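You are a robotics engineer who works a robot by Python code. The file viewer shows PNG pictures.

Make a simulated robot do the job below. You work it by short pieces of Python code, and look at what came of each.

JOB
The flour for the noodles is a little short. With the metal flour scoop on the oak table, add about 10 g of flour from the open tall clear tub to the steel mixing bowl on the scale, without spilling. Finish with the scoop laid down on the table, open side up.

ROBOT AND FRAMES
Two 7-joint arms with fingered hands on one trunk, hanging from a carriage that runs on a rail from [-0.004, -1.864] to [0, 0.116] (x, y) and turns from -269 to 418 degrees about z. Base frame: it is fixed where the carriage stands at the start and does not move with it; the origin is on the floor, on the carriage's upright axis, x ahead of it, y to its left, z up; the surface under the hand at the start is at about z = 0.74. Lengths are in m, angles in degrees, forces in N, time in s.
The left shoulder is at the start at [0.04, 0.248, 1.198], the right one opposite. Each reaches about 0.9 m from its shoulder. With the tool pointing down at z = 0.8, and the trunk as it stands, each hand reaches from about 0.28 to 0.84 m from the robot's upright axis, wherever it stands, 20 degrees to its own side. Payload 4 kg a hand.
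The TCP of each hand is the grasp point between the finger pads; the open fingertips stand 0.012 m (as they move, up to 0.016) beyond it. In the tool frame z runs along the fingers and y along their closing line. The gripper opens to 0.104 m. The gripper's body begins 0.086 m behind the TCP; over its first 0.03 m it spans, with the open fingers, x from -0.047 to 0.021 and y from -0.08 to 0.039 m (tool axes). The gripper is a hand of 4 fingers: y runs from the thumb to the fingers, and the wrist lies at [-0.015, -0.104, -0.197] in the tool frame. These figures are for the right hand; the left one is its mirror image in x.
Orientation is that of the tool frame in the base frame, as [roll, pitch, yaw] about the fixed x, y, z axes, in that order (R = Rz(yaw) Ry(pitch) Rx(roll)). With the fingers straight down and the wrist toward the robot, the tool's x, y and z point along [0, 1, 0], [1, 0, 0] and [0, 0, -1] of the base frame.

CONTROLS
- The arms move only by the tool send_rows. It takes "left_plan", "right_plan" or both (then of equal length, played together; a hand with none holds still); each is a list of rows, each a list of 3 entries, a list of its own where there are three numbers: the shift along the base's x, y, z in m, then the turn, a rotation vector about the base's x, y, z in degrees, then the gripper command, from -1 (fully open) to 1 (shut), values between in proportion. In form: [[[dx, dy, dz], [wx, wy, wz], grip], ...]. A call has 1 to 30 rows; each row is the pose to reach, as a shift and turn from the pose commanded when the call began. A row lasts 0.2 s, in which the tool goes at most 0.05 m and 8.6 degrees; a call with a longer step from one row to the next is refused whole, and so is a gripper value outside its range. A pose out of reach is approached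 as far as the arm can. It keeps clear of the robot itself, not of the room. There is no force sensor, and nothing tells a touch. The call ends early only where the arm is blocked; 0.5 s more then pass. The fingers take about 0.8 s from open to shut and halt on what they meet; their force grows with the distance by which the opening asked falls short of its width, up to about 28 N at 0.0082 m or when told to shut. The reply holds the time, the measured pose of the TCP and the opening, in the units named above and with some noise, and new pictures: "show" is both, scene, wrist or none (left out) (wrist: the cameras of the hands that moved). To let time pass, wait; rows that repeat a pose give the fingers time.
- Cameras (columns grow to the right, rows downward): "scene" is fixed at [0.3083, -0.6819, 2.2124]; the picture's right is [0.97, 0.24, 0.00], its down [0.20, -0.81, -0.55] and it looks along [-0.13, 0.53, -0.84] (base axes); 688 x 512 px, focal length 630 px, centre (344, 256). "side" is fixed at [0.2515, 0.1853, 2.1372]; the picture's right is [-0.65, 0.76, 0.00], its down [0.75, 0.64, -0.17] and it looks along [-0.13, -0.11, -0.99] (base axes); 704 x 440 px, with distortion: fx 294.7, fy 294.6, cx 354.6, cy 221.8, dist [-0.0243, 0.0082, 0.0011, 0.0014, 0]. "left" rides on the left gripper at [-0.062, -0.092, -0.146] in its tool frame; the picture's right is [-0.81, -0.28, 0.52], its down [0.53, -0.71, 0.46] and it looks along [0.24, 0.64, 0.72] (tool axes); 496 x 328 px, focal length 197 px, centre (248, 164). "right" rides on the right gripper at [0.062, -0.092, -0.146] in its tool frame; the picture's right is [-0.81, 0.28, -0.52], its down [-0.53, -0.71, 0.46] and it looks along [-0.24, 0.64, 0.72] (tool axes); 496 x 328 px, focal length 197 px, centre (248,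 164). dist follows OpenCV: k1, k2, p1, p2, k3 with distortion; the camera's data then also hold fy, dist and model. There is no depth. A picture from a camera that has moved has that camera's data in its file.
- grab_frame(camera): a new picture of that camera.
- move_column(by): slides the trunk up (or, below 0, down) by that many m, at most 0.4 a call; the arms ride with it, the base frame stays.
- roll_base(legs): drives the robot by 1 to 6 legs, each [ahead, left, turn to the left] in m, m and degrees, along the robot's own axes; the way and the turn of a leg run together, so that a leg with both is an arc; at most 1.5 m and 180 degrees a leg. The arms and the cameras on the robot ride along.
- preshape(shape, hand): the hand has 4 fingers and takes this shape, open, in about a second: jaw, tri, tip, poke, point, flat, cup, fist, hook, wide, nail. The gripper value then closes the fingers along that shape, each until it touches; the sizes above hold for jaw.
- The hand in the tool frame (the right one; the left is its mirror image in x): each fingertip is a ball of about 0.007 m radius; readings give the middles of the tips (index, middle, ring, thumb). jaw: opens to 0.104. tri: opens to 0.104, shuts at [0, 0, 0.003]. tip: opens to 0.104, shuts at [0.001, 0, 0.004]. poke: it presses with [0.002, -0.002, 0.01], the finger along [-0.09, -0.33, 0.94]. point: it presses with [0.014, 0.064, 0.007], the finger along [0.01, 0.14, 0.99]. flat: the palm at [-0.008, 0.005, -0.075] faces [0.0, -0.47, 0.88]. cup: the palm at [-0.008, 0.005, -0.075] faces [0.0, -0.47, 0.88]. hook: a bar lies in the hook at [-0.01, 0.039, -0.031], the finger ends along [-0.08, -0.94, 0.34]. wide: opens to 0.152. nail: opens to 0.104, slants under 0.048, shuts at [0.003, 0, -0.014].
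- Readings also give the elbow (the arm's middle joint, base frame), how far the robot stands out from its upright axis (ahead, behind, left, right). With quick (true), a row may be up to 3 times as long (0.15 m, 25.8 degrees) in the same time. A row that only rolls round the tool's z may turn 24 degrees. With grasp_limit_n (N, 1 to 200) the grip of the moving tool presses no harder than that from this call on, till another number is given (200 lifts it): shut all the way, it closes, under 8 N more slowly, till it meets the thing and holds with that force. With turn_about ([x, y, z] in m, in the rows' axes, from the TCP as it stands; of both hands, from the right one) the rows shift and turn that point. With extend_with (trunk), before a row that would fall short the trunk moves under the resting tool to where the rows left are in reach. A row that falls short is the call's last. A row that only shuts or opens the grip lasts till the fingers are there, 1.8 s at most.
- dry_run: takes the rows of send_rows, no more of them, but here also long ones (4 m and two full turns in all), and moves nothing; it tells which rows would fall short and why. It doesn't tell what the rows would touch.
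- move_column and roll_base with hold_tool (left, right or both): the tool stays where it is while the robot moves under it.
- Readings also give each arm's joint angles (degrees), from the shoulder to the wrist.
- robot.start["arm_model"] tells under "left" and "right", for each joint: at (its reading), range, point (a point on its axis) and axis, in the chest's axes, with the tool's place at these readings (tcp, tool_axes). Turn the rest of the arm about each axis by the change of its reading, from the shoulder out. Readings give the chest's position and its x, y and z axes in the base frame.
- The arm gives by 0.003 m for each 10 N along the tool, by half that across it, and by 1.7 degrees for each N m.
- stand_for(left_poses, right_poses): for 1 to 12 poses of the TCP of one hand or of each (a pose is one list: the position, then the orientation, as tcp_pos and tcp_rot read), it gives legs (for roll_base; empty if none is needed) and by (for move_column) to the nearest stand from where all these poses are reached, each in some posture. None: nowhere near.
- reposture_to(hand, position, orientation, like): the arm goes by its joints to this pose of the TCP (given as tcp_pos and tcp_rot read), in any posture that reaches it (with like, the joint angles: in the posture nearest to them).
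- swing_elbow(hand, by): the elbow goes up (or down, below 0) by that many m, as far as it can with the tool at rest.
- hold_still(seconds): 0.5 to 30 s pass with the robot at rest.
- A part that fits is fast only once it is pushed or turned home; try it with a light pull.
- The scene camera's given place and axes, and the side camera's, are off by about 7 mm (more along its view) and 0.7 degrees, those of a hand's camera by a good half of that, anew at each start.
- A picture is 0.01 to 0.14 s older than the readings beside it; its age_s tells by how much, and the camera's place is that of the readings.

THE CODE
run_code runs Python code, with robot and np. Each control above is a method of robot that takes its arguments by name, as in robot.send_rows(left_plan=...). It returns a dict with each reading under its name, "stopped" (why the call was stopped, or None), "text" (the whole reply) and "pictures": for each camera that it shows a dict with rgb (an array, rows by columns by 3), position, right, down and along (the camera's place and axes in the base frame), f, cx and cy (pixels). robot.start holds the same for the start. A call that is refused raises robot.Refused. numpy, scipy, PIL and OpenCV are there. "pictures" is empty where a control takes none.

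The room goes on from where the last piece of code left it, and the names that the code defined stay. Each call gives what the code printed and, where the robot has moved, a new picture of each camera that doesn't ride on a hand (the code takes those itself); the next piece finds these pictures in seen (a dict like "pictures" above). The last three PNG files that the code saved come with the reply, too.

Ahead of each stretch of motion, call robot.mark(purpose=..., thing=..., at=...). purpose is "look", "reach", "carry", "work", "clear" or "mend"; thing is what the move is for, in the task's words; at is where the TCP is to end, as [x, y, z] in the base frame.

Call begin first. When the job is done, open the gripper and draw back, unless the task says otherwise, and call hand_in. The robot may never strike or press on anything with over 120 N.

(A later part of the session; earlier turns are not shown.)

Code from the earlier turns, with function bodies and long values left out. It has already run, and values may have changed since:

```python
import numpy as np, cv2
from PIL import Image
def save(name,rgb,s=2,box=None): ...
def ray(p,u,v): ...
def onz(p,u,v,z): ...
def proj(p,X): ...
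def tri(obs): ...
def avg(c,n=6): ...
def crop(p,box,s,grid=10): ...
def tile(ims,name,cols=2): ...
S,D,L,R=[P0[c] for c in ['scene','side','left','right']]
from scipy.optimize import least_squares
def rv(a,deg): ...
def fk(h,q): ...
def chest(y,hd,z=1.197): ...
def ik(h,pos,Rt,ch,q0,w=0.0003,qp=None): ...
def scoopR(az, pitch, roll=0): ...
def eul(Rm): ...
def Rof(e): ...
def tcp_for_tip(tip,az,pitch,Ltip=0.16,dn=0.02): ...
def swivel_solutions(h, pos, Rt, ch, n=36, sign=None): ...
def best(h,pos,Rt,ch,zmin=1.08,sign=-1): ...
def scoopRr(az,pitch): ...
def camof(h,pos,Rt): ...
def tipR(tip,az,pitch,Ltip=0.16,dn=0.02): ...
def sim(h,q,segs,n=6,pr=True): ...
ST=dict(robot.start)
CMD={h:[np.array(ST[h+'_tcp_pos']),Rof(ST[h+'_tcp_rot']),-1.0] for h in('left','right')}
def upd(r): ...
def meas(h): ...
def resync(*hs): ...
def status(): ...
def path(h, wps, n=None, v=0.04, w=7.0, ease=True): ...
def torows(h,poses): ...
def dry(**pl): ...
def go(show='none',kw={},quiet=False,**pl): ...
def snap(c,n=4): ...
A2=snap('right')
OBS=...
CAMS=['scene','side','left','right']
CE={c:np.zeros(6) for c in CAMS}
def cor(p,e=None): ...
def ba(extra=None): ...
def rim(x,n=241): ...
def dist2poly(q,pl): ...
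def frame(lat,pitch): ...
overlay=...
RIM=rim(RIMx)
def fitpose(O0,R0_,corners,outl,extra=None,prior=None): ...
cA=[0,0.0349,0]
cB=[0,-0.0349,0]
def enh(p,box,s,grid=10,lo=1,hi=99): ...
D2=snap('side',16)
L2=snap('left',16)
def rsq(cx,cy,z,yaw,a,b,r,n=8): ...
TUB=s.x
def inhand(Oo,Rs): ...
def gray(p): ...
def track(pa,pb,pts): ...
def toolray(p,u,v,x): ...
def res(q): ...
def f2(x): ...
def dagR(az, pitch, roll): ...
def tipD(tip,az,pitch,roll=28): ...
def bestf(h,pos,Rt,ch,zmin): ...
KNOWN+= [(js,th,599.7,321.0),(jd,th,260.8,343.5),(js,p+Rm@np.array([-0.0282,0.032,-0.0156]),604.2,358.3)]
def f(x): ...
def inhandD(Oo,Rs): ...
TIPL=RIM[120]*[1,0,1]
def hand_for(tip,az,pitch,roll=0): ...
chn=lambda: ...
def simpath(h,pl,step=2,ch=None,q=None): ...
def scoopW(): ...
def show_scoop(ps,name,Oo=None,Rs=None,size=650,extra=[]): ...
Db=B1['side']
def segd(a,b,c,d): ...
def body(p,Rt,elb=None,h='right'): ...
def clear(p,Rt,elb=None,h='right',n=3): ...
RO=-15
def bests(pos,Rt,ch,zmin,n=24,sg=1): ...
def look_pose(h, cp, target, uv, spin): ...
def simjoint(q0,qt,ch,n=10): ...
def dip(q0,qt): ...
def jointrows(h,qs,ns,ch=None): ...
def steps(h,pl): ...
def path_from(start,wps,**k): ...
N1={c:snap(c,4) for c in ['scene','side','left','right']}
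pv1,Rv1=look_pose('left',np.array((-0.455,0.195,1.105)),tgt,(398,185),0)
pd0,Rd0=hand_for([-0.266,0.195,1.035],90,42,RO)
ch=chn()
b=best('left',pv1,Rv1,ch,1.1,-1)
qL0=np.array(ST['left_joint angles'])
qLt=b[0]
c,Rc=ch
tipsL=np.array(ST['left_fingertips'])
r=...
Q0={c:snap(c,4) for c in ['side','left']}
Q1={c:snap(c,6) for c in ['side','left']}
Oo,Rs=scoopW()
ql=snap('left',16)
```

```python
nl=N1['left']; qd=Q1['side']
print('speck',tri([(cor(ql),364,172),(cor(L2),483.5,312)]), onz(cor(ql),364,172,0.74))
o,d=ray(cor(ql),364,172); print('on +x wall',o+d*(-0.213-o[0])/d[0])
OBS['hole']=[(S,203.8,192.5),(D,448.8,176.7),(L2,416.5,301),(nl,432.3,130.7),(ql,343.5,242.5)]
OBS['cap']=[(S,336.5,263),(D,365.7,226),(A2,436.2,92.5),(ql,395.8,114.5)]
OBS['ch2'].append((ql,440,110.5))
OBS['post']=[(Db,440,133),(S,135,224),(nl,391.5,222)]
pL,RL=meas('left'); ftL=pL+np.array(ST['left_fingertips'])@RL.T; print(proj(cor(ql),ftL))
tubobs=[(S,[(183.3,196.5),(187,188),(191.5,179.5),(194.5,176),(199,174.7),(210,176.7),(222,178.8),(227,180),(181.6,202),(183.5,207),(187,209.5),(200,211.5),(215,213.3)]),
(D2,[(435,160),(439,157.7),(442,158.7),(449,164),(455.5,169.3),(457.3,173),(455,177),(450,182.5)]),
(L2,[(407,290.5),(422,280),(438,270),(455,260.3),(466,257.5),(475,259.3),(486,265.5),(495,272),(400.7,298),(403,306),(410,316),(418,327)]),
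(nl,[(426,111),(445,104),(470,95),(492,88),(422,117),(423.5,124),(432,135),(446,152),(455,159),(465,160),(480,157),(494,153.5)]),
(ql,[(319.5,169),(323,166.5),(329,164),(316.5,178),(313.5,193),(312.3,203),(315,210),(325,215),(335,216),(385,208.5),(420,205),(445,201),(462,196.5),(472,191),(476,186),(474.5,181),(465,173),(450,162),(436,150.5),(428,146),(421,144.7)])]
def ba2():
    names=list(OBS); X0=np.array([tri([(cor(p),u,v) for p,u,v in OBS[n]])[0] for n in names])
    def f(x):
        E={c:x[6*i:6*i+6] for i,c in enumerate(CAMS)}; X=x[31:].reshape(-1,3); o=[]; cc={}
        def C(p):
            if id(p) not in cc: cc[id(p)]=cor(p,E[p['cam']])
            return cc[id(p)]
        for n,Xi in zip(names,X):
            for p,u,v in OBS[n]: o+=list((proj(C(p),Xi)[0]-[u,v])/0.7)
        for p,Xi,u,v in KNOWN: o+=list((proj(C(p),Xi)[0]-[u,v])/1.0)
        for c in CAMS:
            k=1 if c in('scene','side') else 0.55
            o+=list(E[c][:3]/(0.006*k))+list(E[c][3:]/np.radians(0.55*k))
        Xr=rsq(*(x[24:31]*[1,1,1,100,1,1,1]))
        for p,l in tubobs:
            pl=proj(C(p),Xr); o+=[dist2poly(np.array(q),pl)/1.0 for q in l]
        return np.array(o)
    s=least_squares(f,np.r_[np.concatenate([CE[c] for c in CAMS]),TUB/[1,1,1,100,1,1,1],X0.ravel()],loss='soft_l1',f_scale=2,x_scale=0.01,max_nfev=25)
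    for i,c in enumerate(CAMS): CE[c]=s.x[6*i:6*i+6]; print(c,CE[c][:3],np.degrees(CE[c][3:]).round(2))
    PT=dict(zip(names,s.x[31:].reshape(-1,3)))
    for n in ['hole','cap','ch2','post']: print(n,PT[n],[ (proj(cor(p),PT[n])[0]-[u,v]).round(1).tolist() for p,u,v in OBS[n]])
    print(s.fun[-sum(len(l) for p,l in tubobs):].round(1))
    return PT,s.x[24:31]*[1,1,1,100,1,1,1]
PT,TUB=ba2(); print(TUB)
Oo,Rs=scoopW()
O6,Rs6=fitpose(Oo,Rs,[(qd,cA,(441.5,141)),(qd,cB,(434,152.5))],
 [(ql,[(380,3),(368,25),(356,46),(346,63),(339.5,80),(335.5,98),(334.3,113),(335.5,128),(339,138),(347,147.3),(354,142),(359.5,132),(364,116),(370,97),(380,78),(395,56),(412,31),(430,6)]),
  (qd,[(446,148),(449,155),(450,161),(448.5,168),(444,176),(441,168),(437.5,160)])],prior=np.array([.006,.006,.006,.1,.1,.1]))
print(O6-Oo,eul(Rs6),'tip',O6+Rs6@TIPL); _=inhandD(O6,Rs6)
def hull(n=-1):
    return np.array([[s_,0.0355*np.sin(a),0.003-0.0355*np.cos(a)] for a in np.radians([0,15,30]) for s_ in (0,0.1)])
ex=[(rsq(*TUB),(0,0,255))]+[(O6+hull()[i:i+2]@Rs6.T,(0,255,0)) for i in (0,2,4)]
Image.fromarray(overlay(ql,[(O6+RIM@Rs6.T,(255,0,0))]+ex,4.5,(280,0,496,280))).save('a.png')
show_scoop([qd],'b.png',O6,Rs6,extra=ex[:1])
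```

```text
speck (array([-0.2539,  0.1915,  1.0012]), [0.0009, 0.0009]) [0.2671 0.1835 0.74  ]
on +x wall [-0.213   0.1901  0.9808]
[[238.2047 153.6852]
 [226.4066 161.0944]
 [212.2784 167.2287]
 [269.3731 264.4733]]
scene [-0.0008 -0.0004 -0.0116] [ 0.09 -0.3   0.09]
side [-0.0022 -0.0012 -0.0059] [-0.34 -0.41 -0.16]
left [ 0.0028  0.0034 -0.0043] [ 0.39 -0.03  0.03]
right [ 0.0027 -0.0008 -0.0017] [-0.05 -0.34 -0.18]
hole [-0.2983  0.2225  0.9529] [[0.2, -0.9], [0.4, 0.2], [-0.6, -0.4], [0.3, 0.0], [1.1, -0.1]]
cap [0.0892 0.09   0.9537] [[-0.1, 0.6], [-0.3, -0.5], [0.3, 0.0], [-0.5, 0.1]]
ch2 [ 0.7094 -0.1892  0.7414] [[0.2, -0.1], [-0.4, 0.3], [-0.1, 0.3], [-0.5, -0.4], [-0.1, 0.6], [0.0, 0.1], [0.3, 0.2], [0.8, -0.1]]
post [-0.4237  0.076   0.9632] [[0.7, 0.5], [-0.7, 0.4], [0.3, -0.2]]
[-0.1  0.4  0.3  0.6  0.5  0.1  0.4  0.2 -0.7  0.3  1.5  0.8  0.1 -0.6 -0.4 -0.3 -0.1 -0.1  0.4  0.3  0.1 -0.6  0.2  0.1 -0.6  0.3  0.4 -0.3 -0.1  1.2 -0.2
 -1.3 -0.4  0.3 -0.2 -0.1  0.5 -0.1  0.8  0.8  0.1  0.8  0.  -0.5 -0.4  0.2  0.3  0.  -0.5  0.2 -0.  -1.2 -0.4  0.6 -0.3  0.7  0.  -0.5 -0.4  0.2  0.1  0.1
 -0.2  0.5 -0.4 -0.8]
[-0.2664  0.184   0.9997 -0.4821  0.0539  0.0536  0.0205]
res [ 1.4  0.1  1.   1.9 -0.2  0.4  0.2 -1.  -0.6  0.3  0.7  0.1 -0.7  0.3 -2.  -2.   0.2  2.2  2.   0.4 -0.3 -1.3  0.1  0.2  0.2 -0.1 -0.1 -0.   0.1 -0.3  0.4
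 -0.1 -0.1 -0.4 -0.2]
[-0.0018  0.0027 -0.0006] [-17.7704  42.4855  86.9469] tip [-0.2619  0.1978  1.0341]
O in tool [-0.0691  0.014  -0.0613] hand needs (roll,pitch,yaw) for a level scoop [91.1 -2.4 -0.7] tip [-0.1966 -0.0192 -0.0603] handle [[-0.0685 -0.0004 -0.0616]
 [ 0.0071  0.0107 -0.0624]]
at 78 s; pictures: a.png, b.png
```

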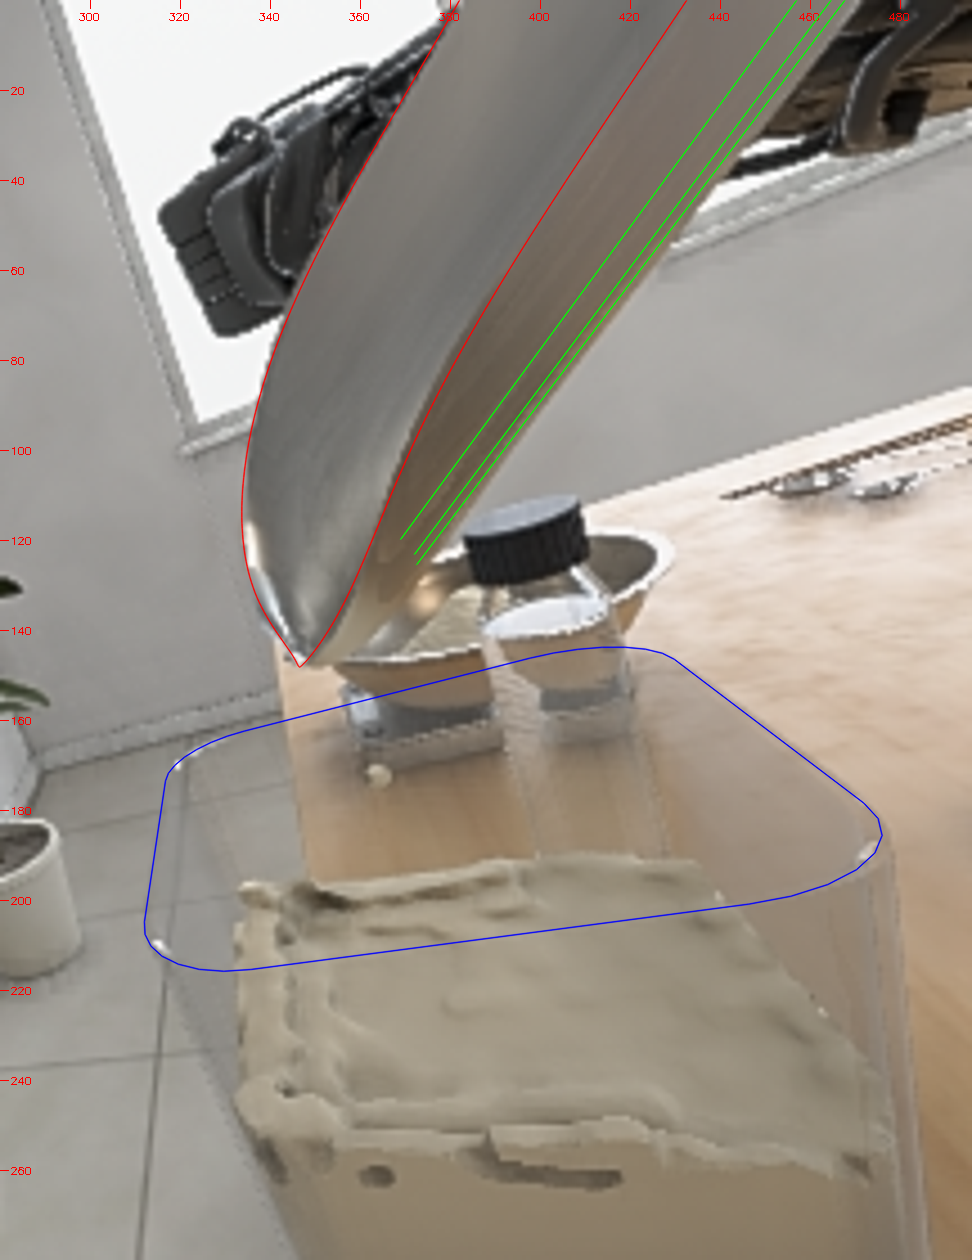

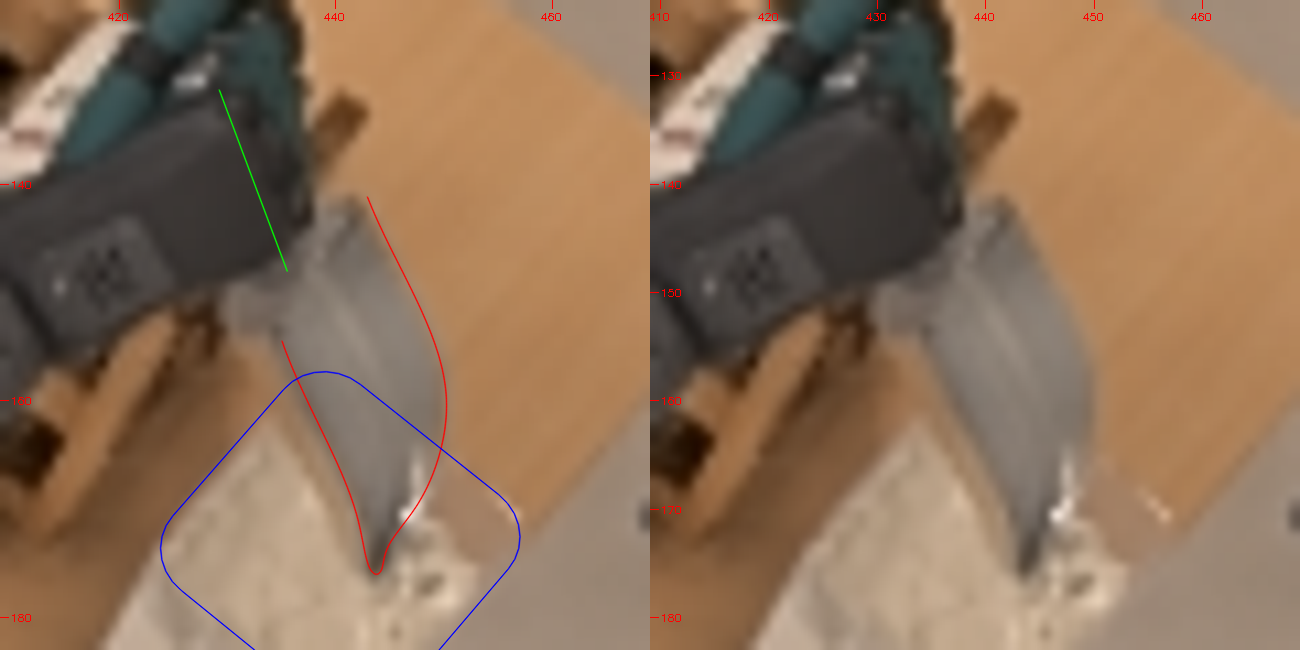

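```python
OH,RH=inhandD(O6,Rs6)
print('crease ends',tri([(cor(ql),362,206.5),(cor(nl),484,127),(cor(L2),471.5,289.5)]),tri([(cor(ql),379,208.5),(cor(nl),486.5,136),(cor(L2),482,305)]))
print('ridge',tri([(cor(ql),380,224),(cor(nl),468,138.5)]))
for uv in [(400,191),(420,190.5),(435,192)]:
    o,d=ray(cor(ql),*uv); print('far-side edge',o+d*(-0.216-o[0])/d[0])
for uv in [(450,212),(463,225),(472,236)]:
    o,d=ray(cor(ql),*uv); print('near wall edge',o+d*(0.134-o[1])/d[1])
# hull points in the scoop frame
HULL=[]
half=RIM[:121]
for s_,w_,n_ in half[::4]:
    keel=-0.035 if s_<0.105 else np.interp(s_,[0.105,0.118,0.129],[-0.035,-0.0335,-0.028])
    for a in np.linspace(-90,90,15):
        HULL.append([s_,w_*np.sin(np.radians(a)),n_+(keel-n_)*np.cos(np.radians(a))])
HULL=np.array(HULL)
def tubclear(p,Rt):
    X=(p+Rt@OH+HULL@(Rt@RH).T-TUB[:3])@rv([0,0,1],TUB[3]); dz=X[:,2]; r_=TUB[6]
    a=np.c_[TUB[4]+0.027*np.minimum(dz,0),TUB[5]+0.027*np.minimum(dz,0)]
    q=np.abs(X[:,:2])-(a-r_); sd=np.linalg.norm(np.maximum(q,0),axis=1)+np.minimum(q.max(1),0)-r_
    d=np.hypot(sd,np.maximum(dz,0))-0.001; d=np.where((dz<0)&(sd>0),-d,d)
    far=X[:,1]>0.025; near=X[:,1]<-0.03
    return [round(float(1000*d[m].min()),1) for m in (far,near,~far&~near) if m.any()]
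XT=-0.2595
for yy,zz,pt in [(0.195,1.0,52),(0.195,0.975,54),(0.20,0.953,53),(0.212,0.937,50),(0.224,0.924,46),(0.228,0.923,44),(0.2285,0.935,40),(0.229,0.95,34),(0.229,0.965,27),(0.229,0.985,17),(0.228,1.01,10),(0.225,1.04,5),(0.22,1.08,-5)]:
    p,Rt=hand_for([XT,yy,zz],90,pt,RO); print(yy,zz,pt,tubclear(p,Rt),clear(p,Rt,n=1))
```

```text
O in tool [-0.0691  0.014  -0.0613] hand needs (roll,pitch,yaw) for a level scoop [91.1 -2.4 -0.7] tip [-0.1966 -0.0192 -0.0603] handle [[-0.0685 -0.0004 -0.0616]
 [ 0.0071  0.0107 -0.0624]]
crease ends (array([-0.2348,  0.2025,  0.9455]), [0.0011, 0.001, 0.0009]) (array([-0.2401,  0.1864,  0.9433]), [0.0009, 0.0008, 0.0008])
ridge (array([-0.2627,  0.1906,  0.9424]), [0.0018, 0.0018])
far-side edge [-0.216   0.1594  0.946 ]
far-side edge [-0.216   0.1414  0.9424]
far-side edge [-0.216   0.1291  0.9375]
near wall edge [-0.2631  0.134   0.9461]
near wall edge [-0.2841  0.134   0.9487]
near wall edge [-0.2957  0.134   0.9478]
0.195 1.0 52 [45.5, 28.4] [(0.134, 'wrist', 'neck')]
0.195 0.975 54 [28.9, 17.8] [(0.116, 'wrist', 'neck')]
0.2 0.953 53 [18.4, 15.3] [(0.094, 'wrist', 'neck')]
0.212 0.937 50 [15.4, 13.3, 15.0] [(0.075, 'wrist', 'neck')]
0.224 0.924 46 [5.7, 5.8, 15.5] [(0.057, 'wrist', 'neck')]
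0.228 0.923 44 [2.2, 3.6, 15.4] [(0.052, 'wrist', 'neck')]
0.2285 0.935 40 [2.9, 4.8, 15.4] [(0.05, 'wrist', 'neck')]
0.229 0.95 34 [4.0, 5.0, 15.5] [(0.045, 'wrist', 'neck')]
0.229 0.965 27 [5.5, 4.8, 15.8] [(0.037, 'wrist', 'neck')]
0.229 0.985 17 [6.8, 5.7, 18.9] [(0.027, 'wrist', 'neck')]
0.228 1.01 10 [12.7, 18.0, 27.7] [(0.028, 'wrist', 'neck')]
0.225 1.04 5 [40.1, 39.4, 45.4] [(0.039, 'wrist', 'neck')]
0.22 1.08 -5 [76.8, 63.1, 71.3] [(0.047, 'wrist', 'neck')]
at 78 s; pictures: none, as the robot has not moved
```

```python
def SP(yy,zz,pt,x=None,az=90,roll=None): return hand_for([XT if x is None else x,yy,zz],az,pt,RO if roll is None else roll)+(1.0,)
pl=path('right',[SP(0.193,0.99,50),SP(0.20,0.955,51)],v=0.011,w=2.5)
print([tubclear(p,Rt) for p,Rt,_ in pl]); simpath('right',pl,4)
r=dry(right=pl); assert 'every row is in reach' in r['text']
robot.mark(purpose='work',thing='flour in the open tall clear tub',at=list(map(float,SP(0.224,0.924,46)[0])))
go(right=pl); print(ST['right_fingertips'])
def view(name='a.png',box=(280,40,496,300),s=5,n=6):
    q=snap('left',n); Oo,Rs=scoopW(); print('tip',Oo+Rs@TIPL,eul(Rs),'clear',tubclear(*meas('right')))
    ex=[(rsq(*TUB),(0,0,255)),(Oo+RIM@Rs.T,(255,0,0))]
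    tile([overlay(q,ex,s*0.8,box),enh(q,box,s*0.8,20,2,98)],name,2); return q
Q2=view()
```

```text
[[63.4, 48.4], [54.5, 40.9], [43.9, 30.8], [33.5, 23.6], [28.8, 19.6], [23.9, 16.7], [18.9, 15.5], [16.8, 15.4]]
3 [ 76.  20. -96. 118. 139.  45. -20.] 0.0 25 elb [0.23 0.15 1.12] wr [-0.11  0.03  1.09] cam [-0.16 -0.02  1.15]
7 [ 72.  20. -97. 115. 132.  44. -16.] 0.0 29 elb [0.23 0.15 1.1 ] wr [-0.11  0.04  1.06] cam [-0.16 -0.01  1.12]
every row is in reach
right fingertips at the last pose, as now bent (base frame): [[-0.26, 0.075, 1.116], [-0.254, 0.086, 1.103], [-0.248, 0.1, 1.093], [-0.293, 0.081, 1.182]]
t 80.4 stopped None base [0.0001, -0.2681, 105.3] chest [-0.0004, -0.2684, 1.1985]
left [-0.3161  0.289   1.0315] [143.5, 11.2, 107.3] w 0.1036 q [68.3, 36.9, -60.0, 56.8, 139.3, -78.3, -70.9] elb [-0.4872, -0.0875, 1.1096] err [ 0.0006 -0.0007  0.001 ] [-0.   0.1  0.1]
right [-0.3209  0.0746  1.1069] [104.2, -48.7, -90.3] w 0.0002 q [72.0, 20.3, -96.7, 114.8, 132.2, 43.5, -15.8] elb [0.2311, 0.1446, 1.0973] err [0.002  0.0017 0.002 ] [-0.2 -0.1 -0.1]
[[0.0076, -0.0072, -0.0619], [-0.0101, -0.009, -0.0676], [-0.0274, -0.0062, -0.0743], [0.0523, 0.0475, -0.0423]]
tip [-0.257   0.2011  0.9567] [-15.1508  51.1848  89.8105] clear [19.1, 13.1]
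at 81 s; pictures: scene, side, a.png
```

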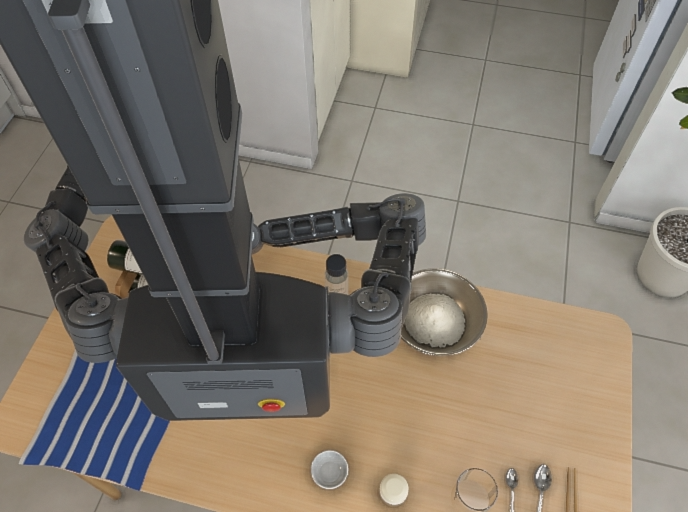

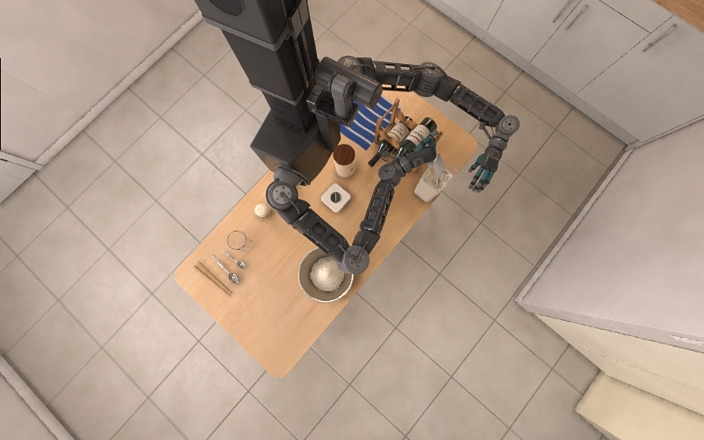

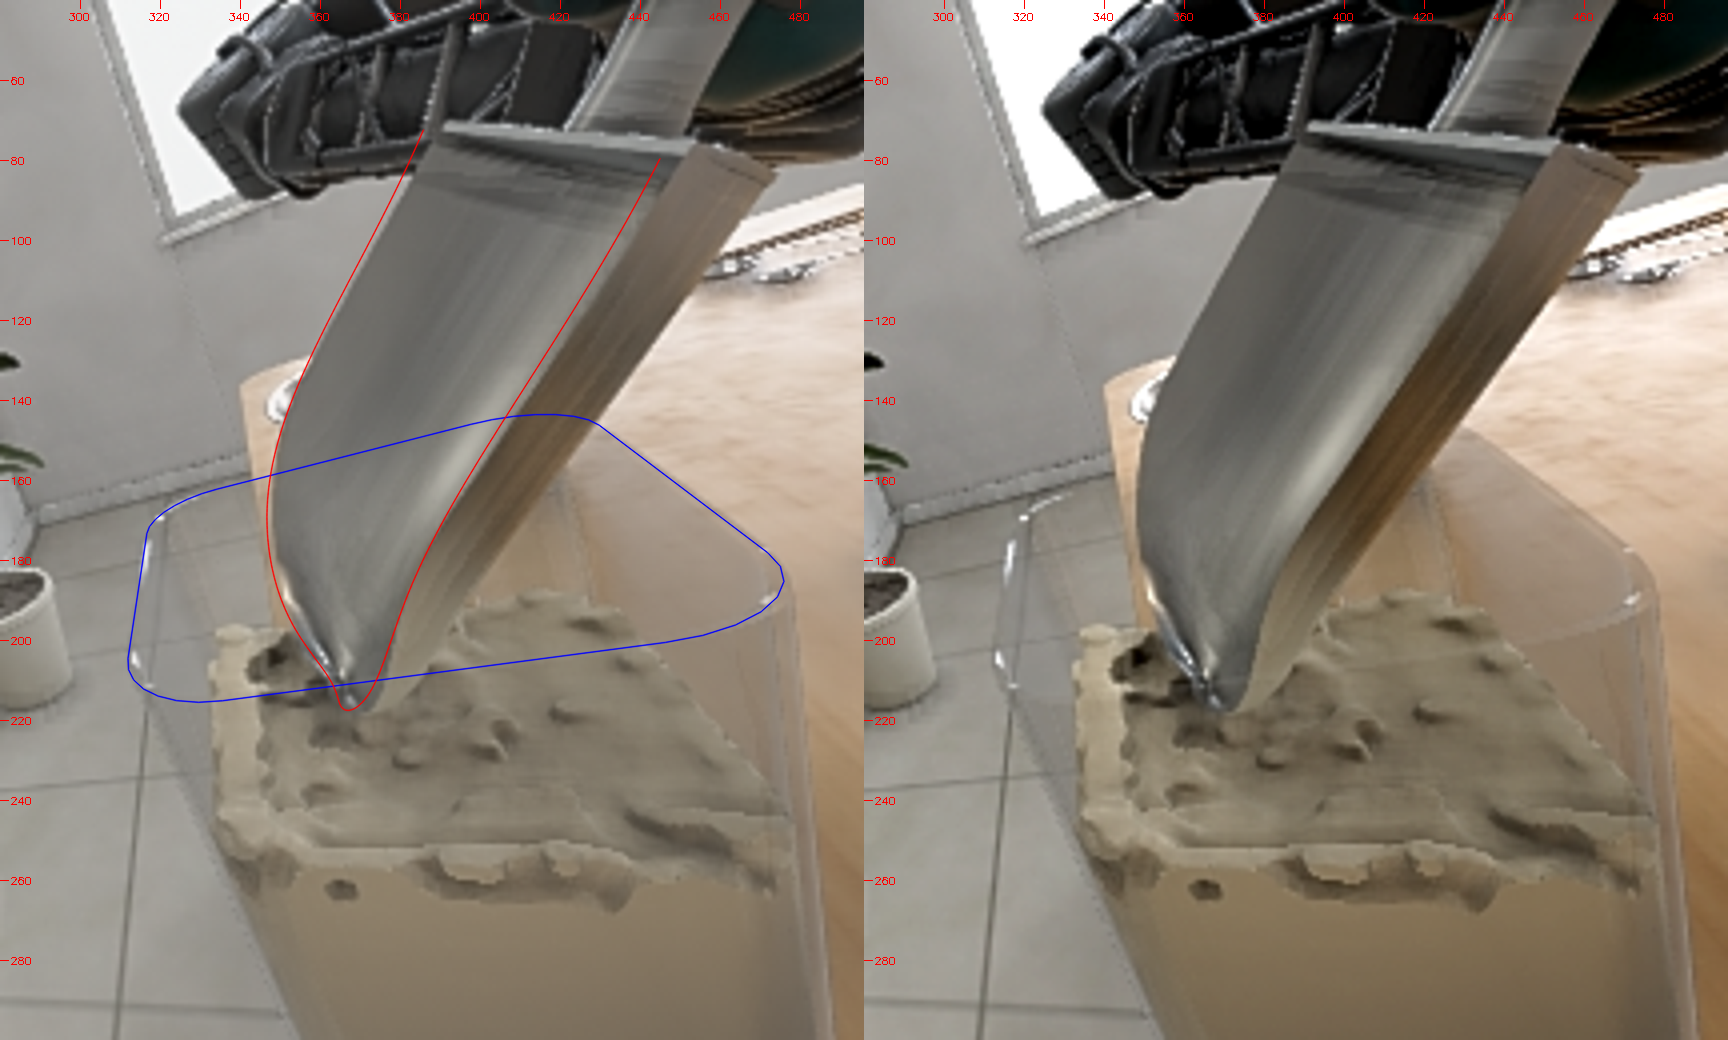

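```python
Image.fromarray(enh(Q2,(335,55,485,225),7,10,5,90)).save('a.png')
qd2=snap('side',8)
Image.fromarray(enh(qd2,(415,135,470,205),12,10,3,99)).save('b.png')
```

```text
at 81 s; pictures: a.png, b.png
```

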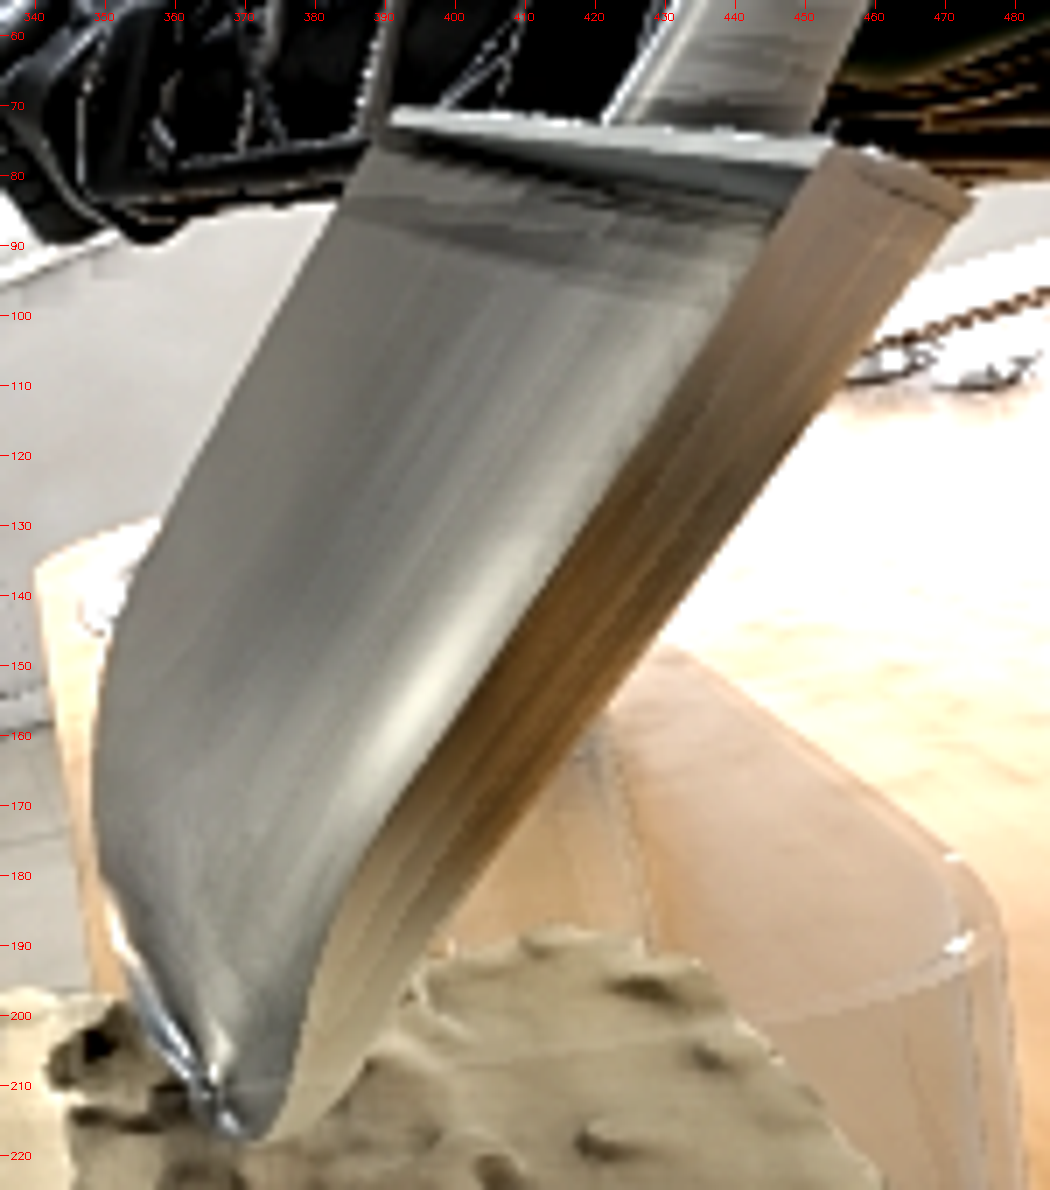

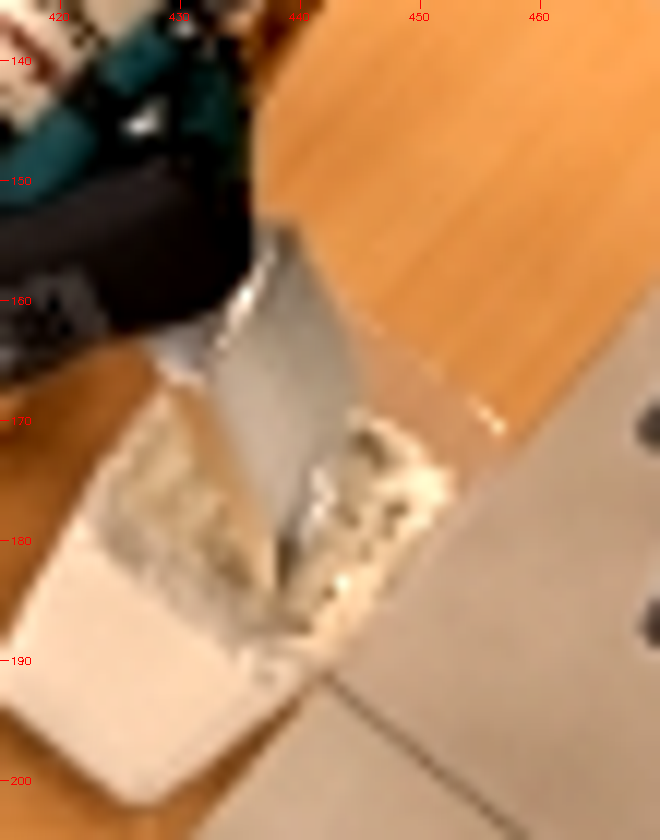

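```python
Oo,Rs=scoopW()
Q2out=[(381,90),(370,110),(360,126),(353,139),(349.5,152),(348.3,166),(349.3,179),(352,192),(356,203),(362,212),(370,218),(375.5,215),(378,205),(380.5,193),(386,179),(396,163),(410,142),(425,120),(440,97)]
O7,Rs7=fitpose(Oo,Rs,[(Q2,cA,(452,77)),(Q2,cB,(390.5,72.3)),(qd2,cA,(438.8,153)),(qd2,cB,(432.5,165.5))],
 [(Q2,Q2out),(qd2,[(442.5,159.5),(444.7,166),(444,173),(442,180),(439,185.5),(437,177),(434.5,171)])],prior=np.array([.006,.006,.006,.1,.1,.1]))
print(O7-Oo,eul(Rs7),'tip',O7+Rs7@TIPL); oh,rh=inhandD(O7,Rs7)
# keel depth from the hull's silhouette
sil=[(473.5,84),(460,102),(440,130),(420,158),(400,186),(390,201.5),(381,213.5)]
for u,v in sil:
    o,d=ray(cor(Q2),u,v); o=Rs7.T@(o-O7); d=Rs7.T@d; t=-(o[1:]@d[1:])/(d[1:]@d[1:]); X=o+t*d; print(X.round(4),round(np.hypot(*X[1:]),4))
OH,RH=oh,rh
Q2b=view(box=(280,40,496,300))
```

```text
res [-0.7 -0.2 -0.8 -0.3  1.1 -0.4  0.   1.1  0.2  0.1 -1.1 -1.9 -0.8  0.7  1.5  1.  -0.7 -0.8 -0.7 -2.8 -0.8  1.1  1.8  0.9  0.4  0.1 -0.2  0.5  0.6  0.3 -1.8
 -2.  -0.   0.2 -0.1 -0.4 -0.1  0.2  0.3  0. ]
[-0.0006 -0.0027 -0.0003] [-12.8357  49.7843  91.748 ] tip [-0.2609  0.2013  0.9577]
O in tool [-0.0676  0.012  -0.0602] hand needs (roll,pitch,yaw) for a level scoop [90.2 -0.7 -1.6] tip [-0.1959 -0.0176 -0.0568] handle [[-0.0674 -0.0025 -0.0603]
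 [ 0.0085  0.0065 -0.0623]]
[-0.0012  0.0214 -0.0255] 0.0333
[ 0.0105  0.0213 -0.0254] 0.0332
[ 0.0307  0.0216 -0.0257] 0.0335
[ 0.0539  0.0219 -0.0259] 0.0339
[ 0.0808  0.0223 -0.0262] 0.0344
[ 0.0971  0.023  -0.0268] 0.0353
[ 0.1114  0.023  -0.0268] 0.0353
tip [-0.2609  0.2013  0.9577] [-12.8357  49.7843  91.748 ] clear [18.0, 15.7]
at 81 s; pictures: a.png
```

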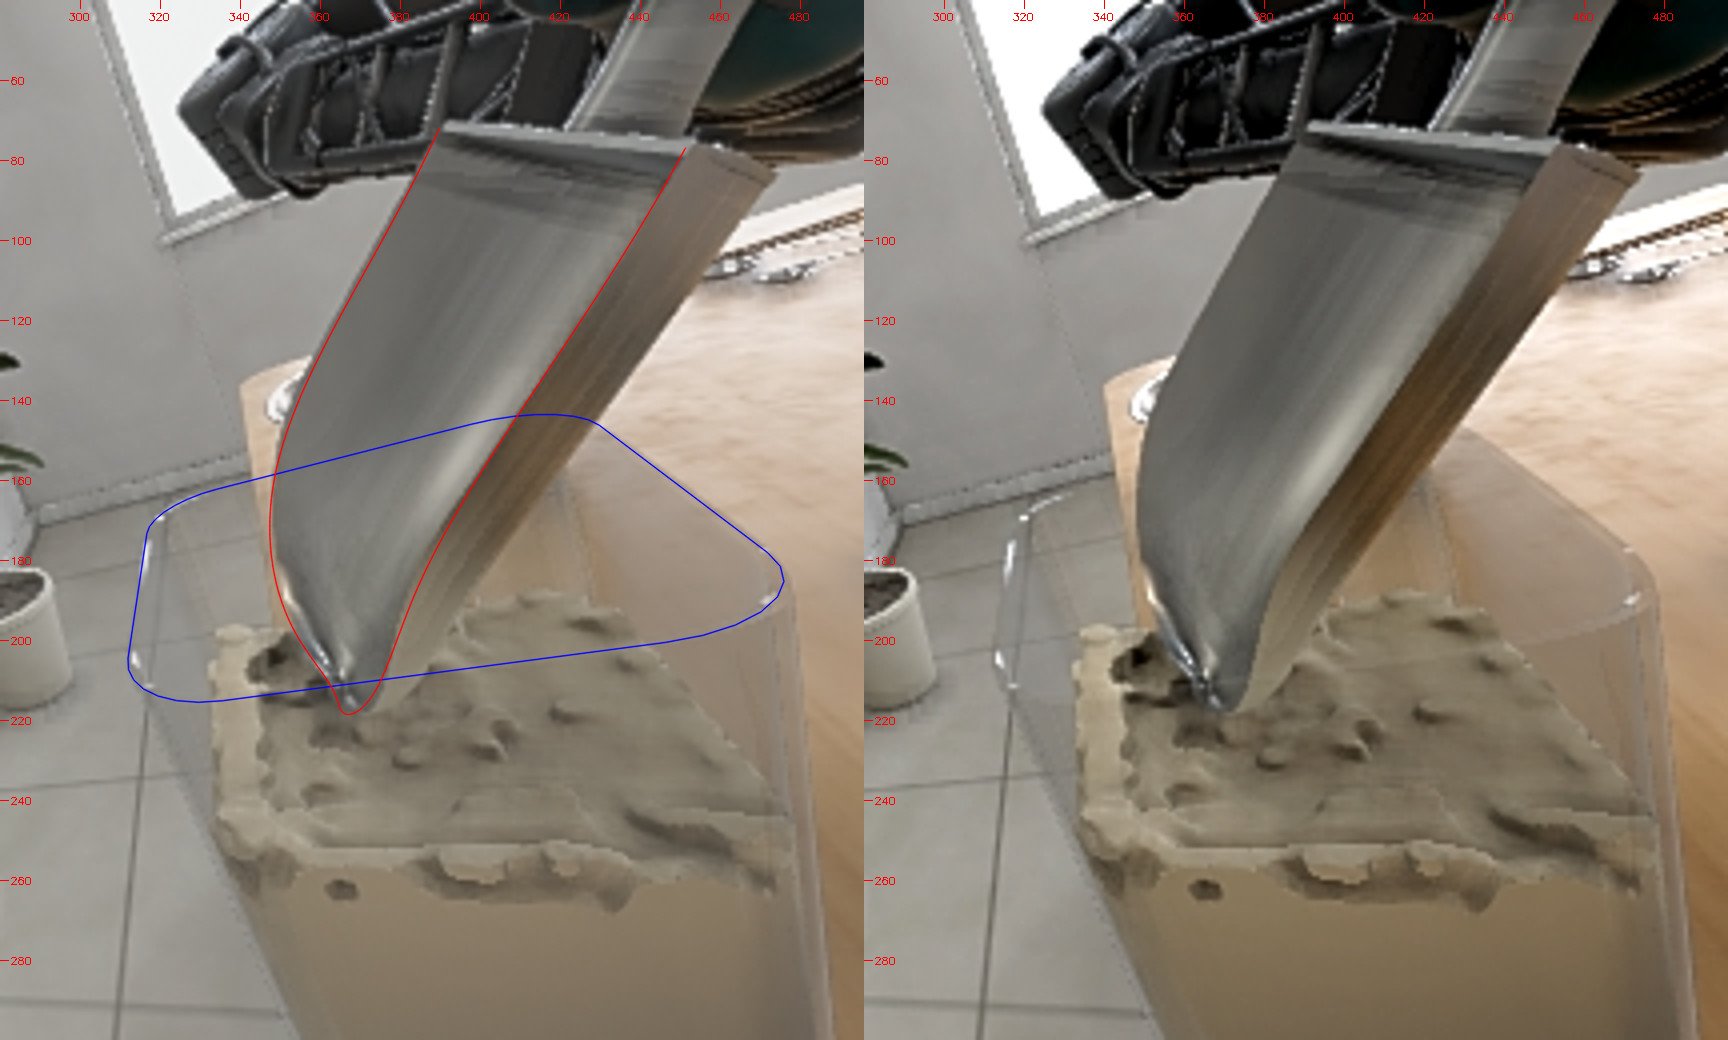

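```python
RO=-14
pl=path('right',[SP(0.208,0.941,50),SP(0.217,0.927,49),SP(0.223,0.918,47.5)],v=0.005,w=1.5)
print([tubclear(p,Rt) for p,Rt,_ in pl]); qe=simpath('right',pl,5)
robot.mark(purpose='work',thing='flour in the open tall clear tub',at=list(map(float,pl[-1][0])))
go(right=pl); print(ST['right_fingertips'])
Q3=view()
```

```text
[[15.7, 15.7], [15.5, 16.0], [20.2, 15.0, 16.5], [17.8, 14.2, 15.8], [16.0, 13.0, 14.8], [15.4, 12.2, 14.6], [15.0, 11.3, 14.5], [14.1, 10.2, 14.4], [12.1, 8.8, 14.5], [9.8, 7.6, 14.7], [7.8, 5.8, 14.6], [6.7, 4.8, 14.9], [6.4, 4.2, 14.9]]
4 [ 71.  20. -97. 113. 131.  43. -15.] 0.0 31 elb [0.23 0.14 1.09] wr [-0.11  0.05  1.05] cam [-0.16 -0.    1.1 ]
9 [ 69.  20. -98. 110. 125.  42. -12.] 0.0 34 elb [0.23 0.14 1.08] wr [-0.11  0.06  1.02] cam [-0.16  0.01  1.08]
12 [ 68.  20. -99. 109. 123.  42. -11.] 0.0 35 elb [0.23 0.14 1.08] wr [-0.11  0.06  1.02] cam [-0.16  0.01  1.07]
t 83.4 stopped None base [0.0001, -0.2682, 105.3] chest [-0.0006, -0.2681, 1.1983]
left [-0.3163  0.2904  1.0316] [143.5, 11.2, 107.2] w 0.1036 q [68.5, 36.9, -60.0, 56.9, 139.3, -78.3, -70.7] elb [-0.4852, -0.0917, 1.111] err [0.0004 0.0007 0.0011] [-0.   0.1  0. ]
right [-0.3224  0.0914  1.0627] [105.3, -46.5, -92.2] w 0.0002 q [68.9, 20.2, -98.9, 109.6, 123.4, 42.5, -11.4] elb [0.2297, 0.1394, 1.0787] err [ 0.001  -0.      0.0015] [-0.1 -0.  -0.2]
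[[0.0076, -0.0072, -0.0619], [-0.0101, -0.009, -0.0676], [-0.0274, -0.0062, -0.0743], [0.0523, 0.0475, -0.0423]]
tip [-0.2579  0.2225  0.9193] [-14.0745  47.6113  89.7297] clear [6.9, 5.3, 13.4]
at 84 s; pictures: scene, side, a.png
```

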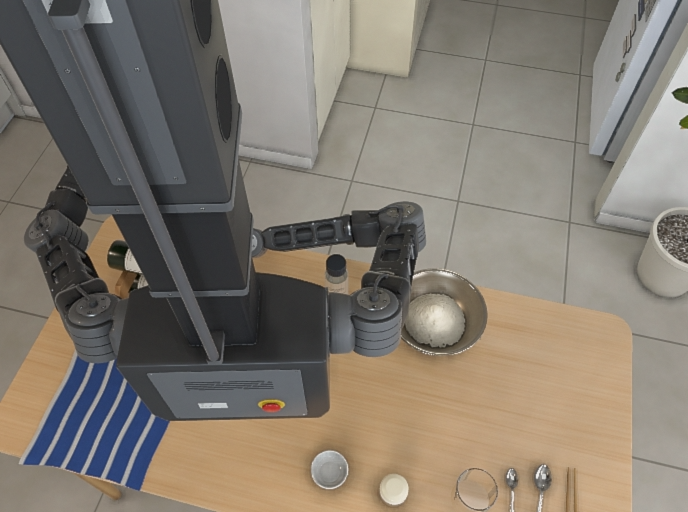

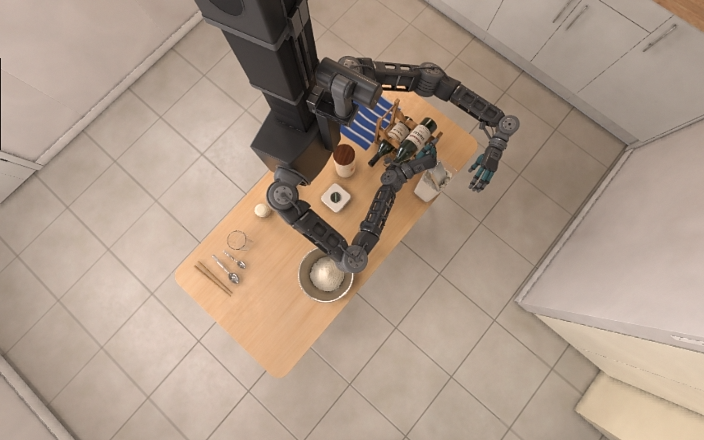

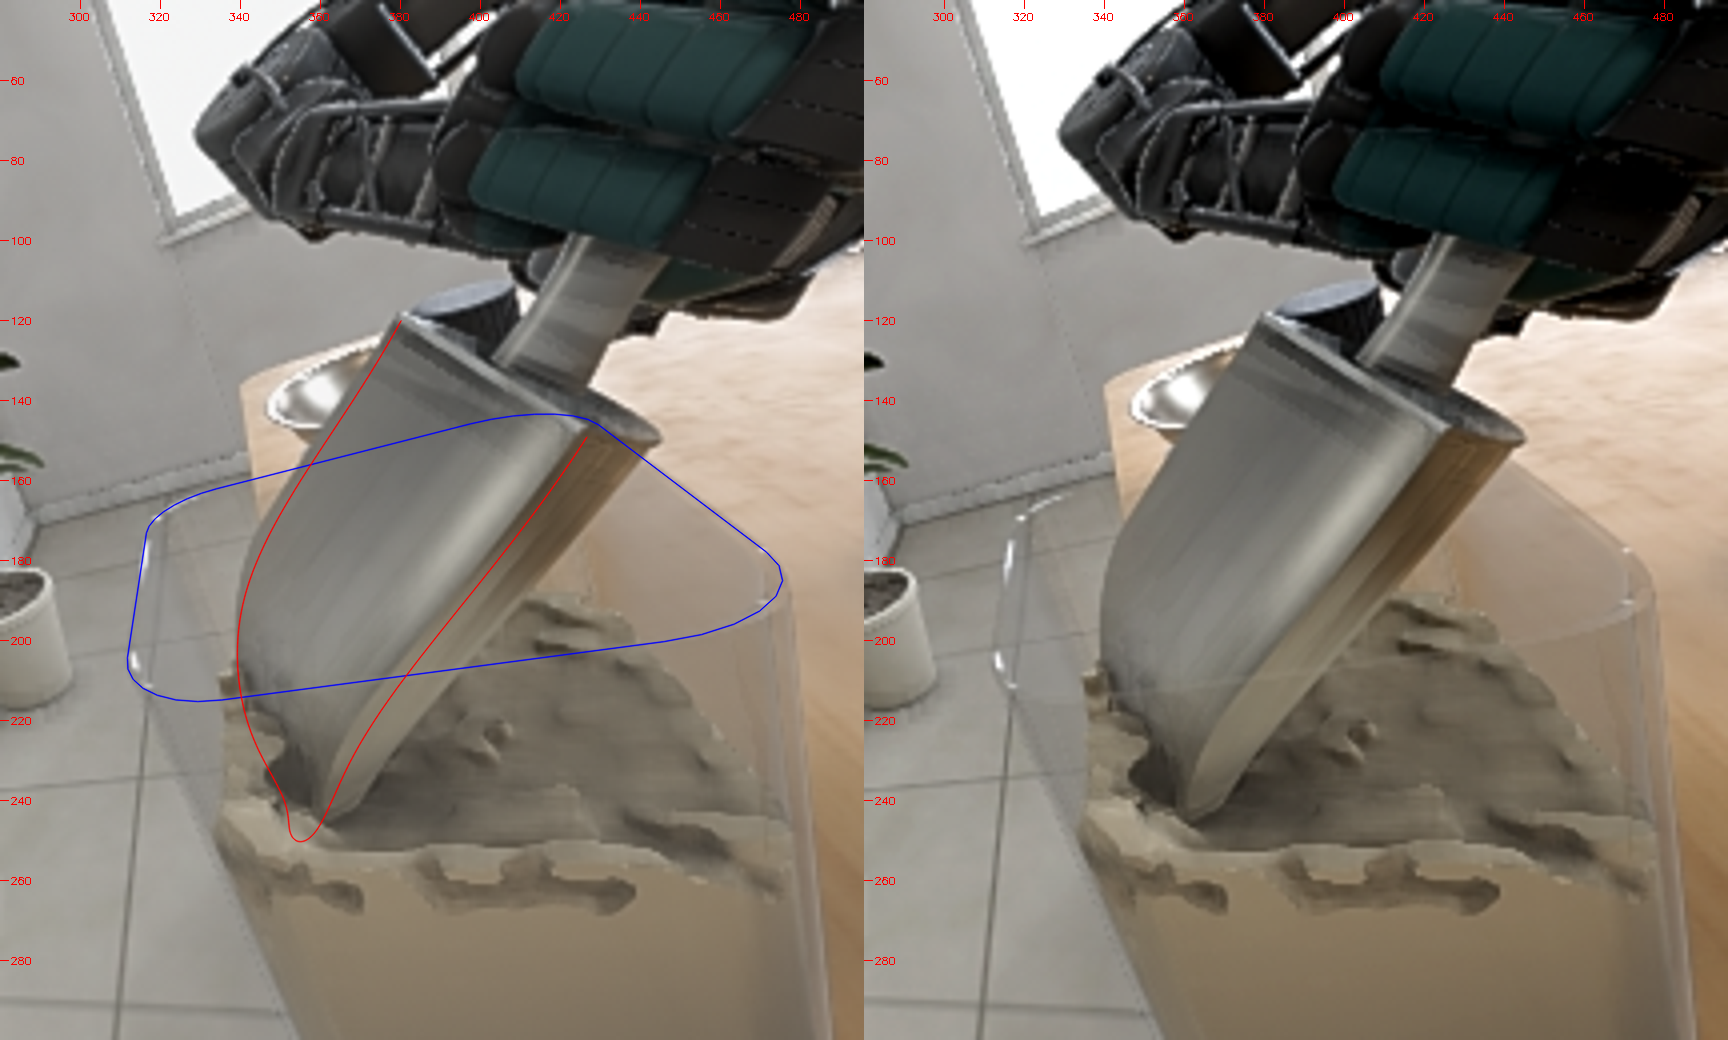

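```python
Oo,Rs=scoopW()
def contour(zl,Oo,Rs):
    pts=[]
    for a in np.radians(np.linspace(-90,90,37)):
        l=np.array([0,0.034*np.sin(a),-0.034*np.cos(a)]); s_=(zl-(Oo+Rs@l)[2])/Rs[2,0]
        smax=np.interp(-l[2],-RIM[:121,2][40:],RIM[:121,0][40:])
        if s_<=smax+0.002: pts.append(Oo+Rs@(l+[s_,0,0]))
    return np.array(pts)
cs_=[(contour(zl,Oo,Rs),col) for zl,col in [(0.925,(255,0,0)),(0.93,(0,200,0)),(0.94,(0,0,255)),(0.95,(255,0,255))]]
q=dict(Q3); box=(320,180,420,275); sub=q['rgb'][180:275,320:420].astype(float); l,h=np.percentile(sub,[1,99]); q['rgb']=np.clip((q['rgb']-l)/(h-l)*255,0,255).astype(np.uint8)
tile([overlay(q,[c for c in cs_ if len(c[0])>1],8,box),crop(q,box,8)],'a.png')
qd3=snap('side',8); Image.fromarray(enh(qd3,(415,150,470,205),14,10,3,99)).save('b.png')
```

```text
at 88 s; pictures: a.png, b.png
```

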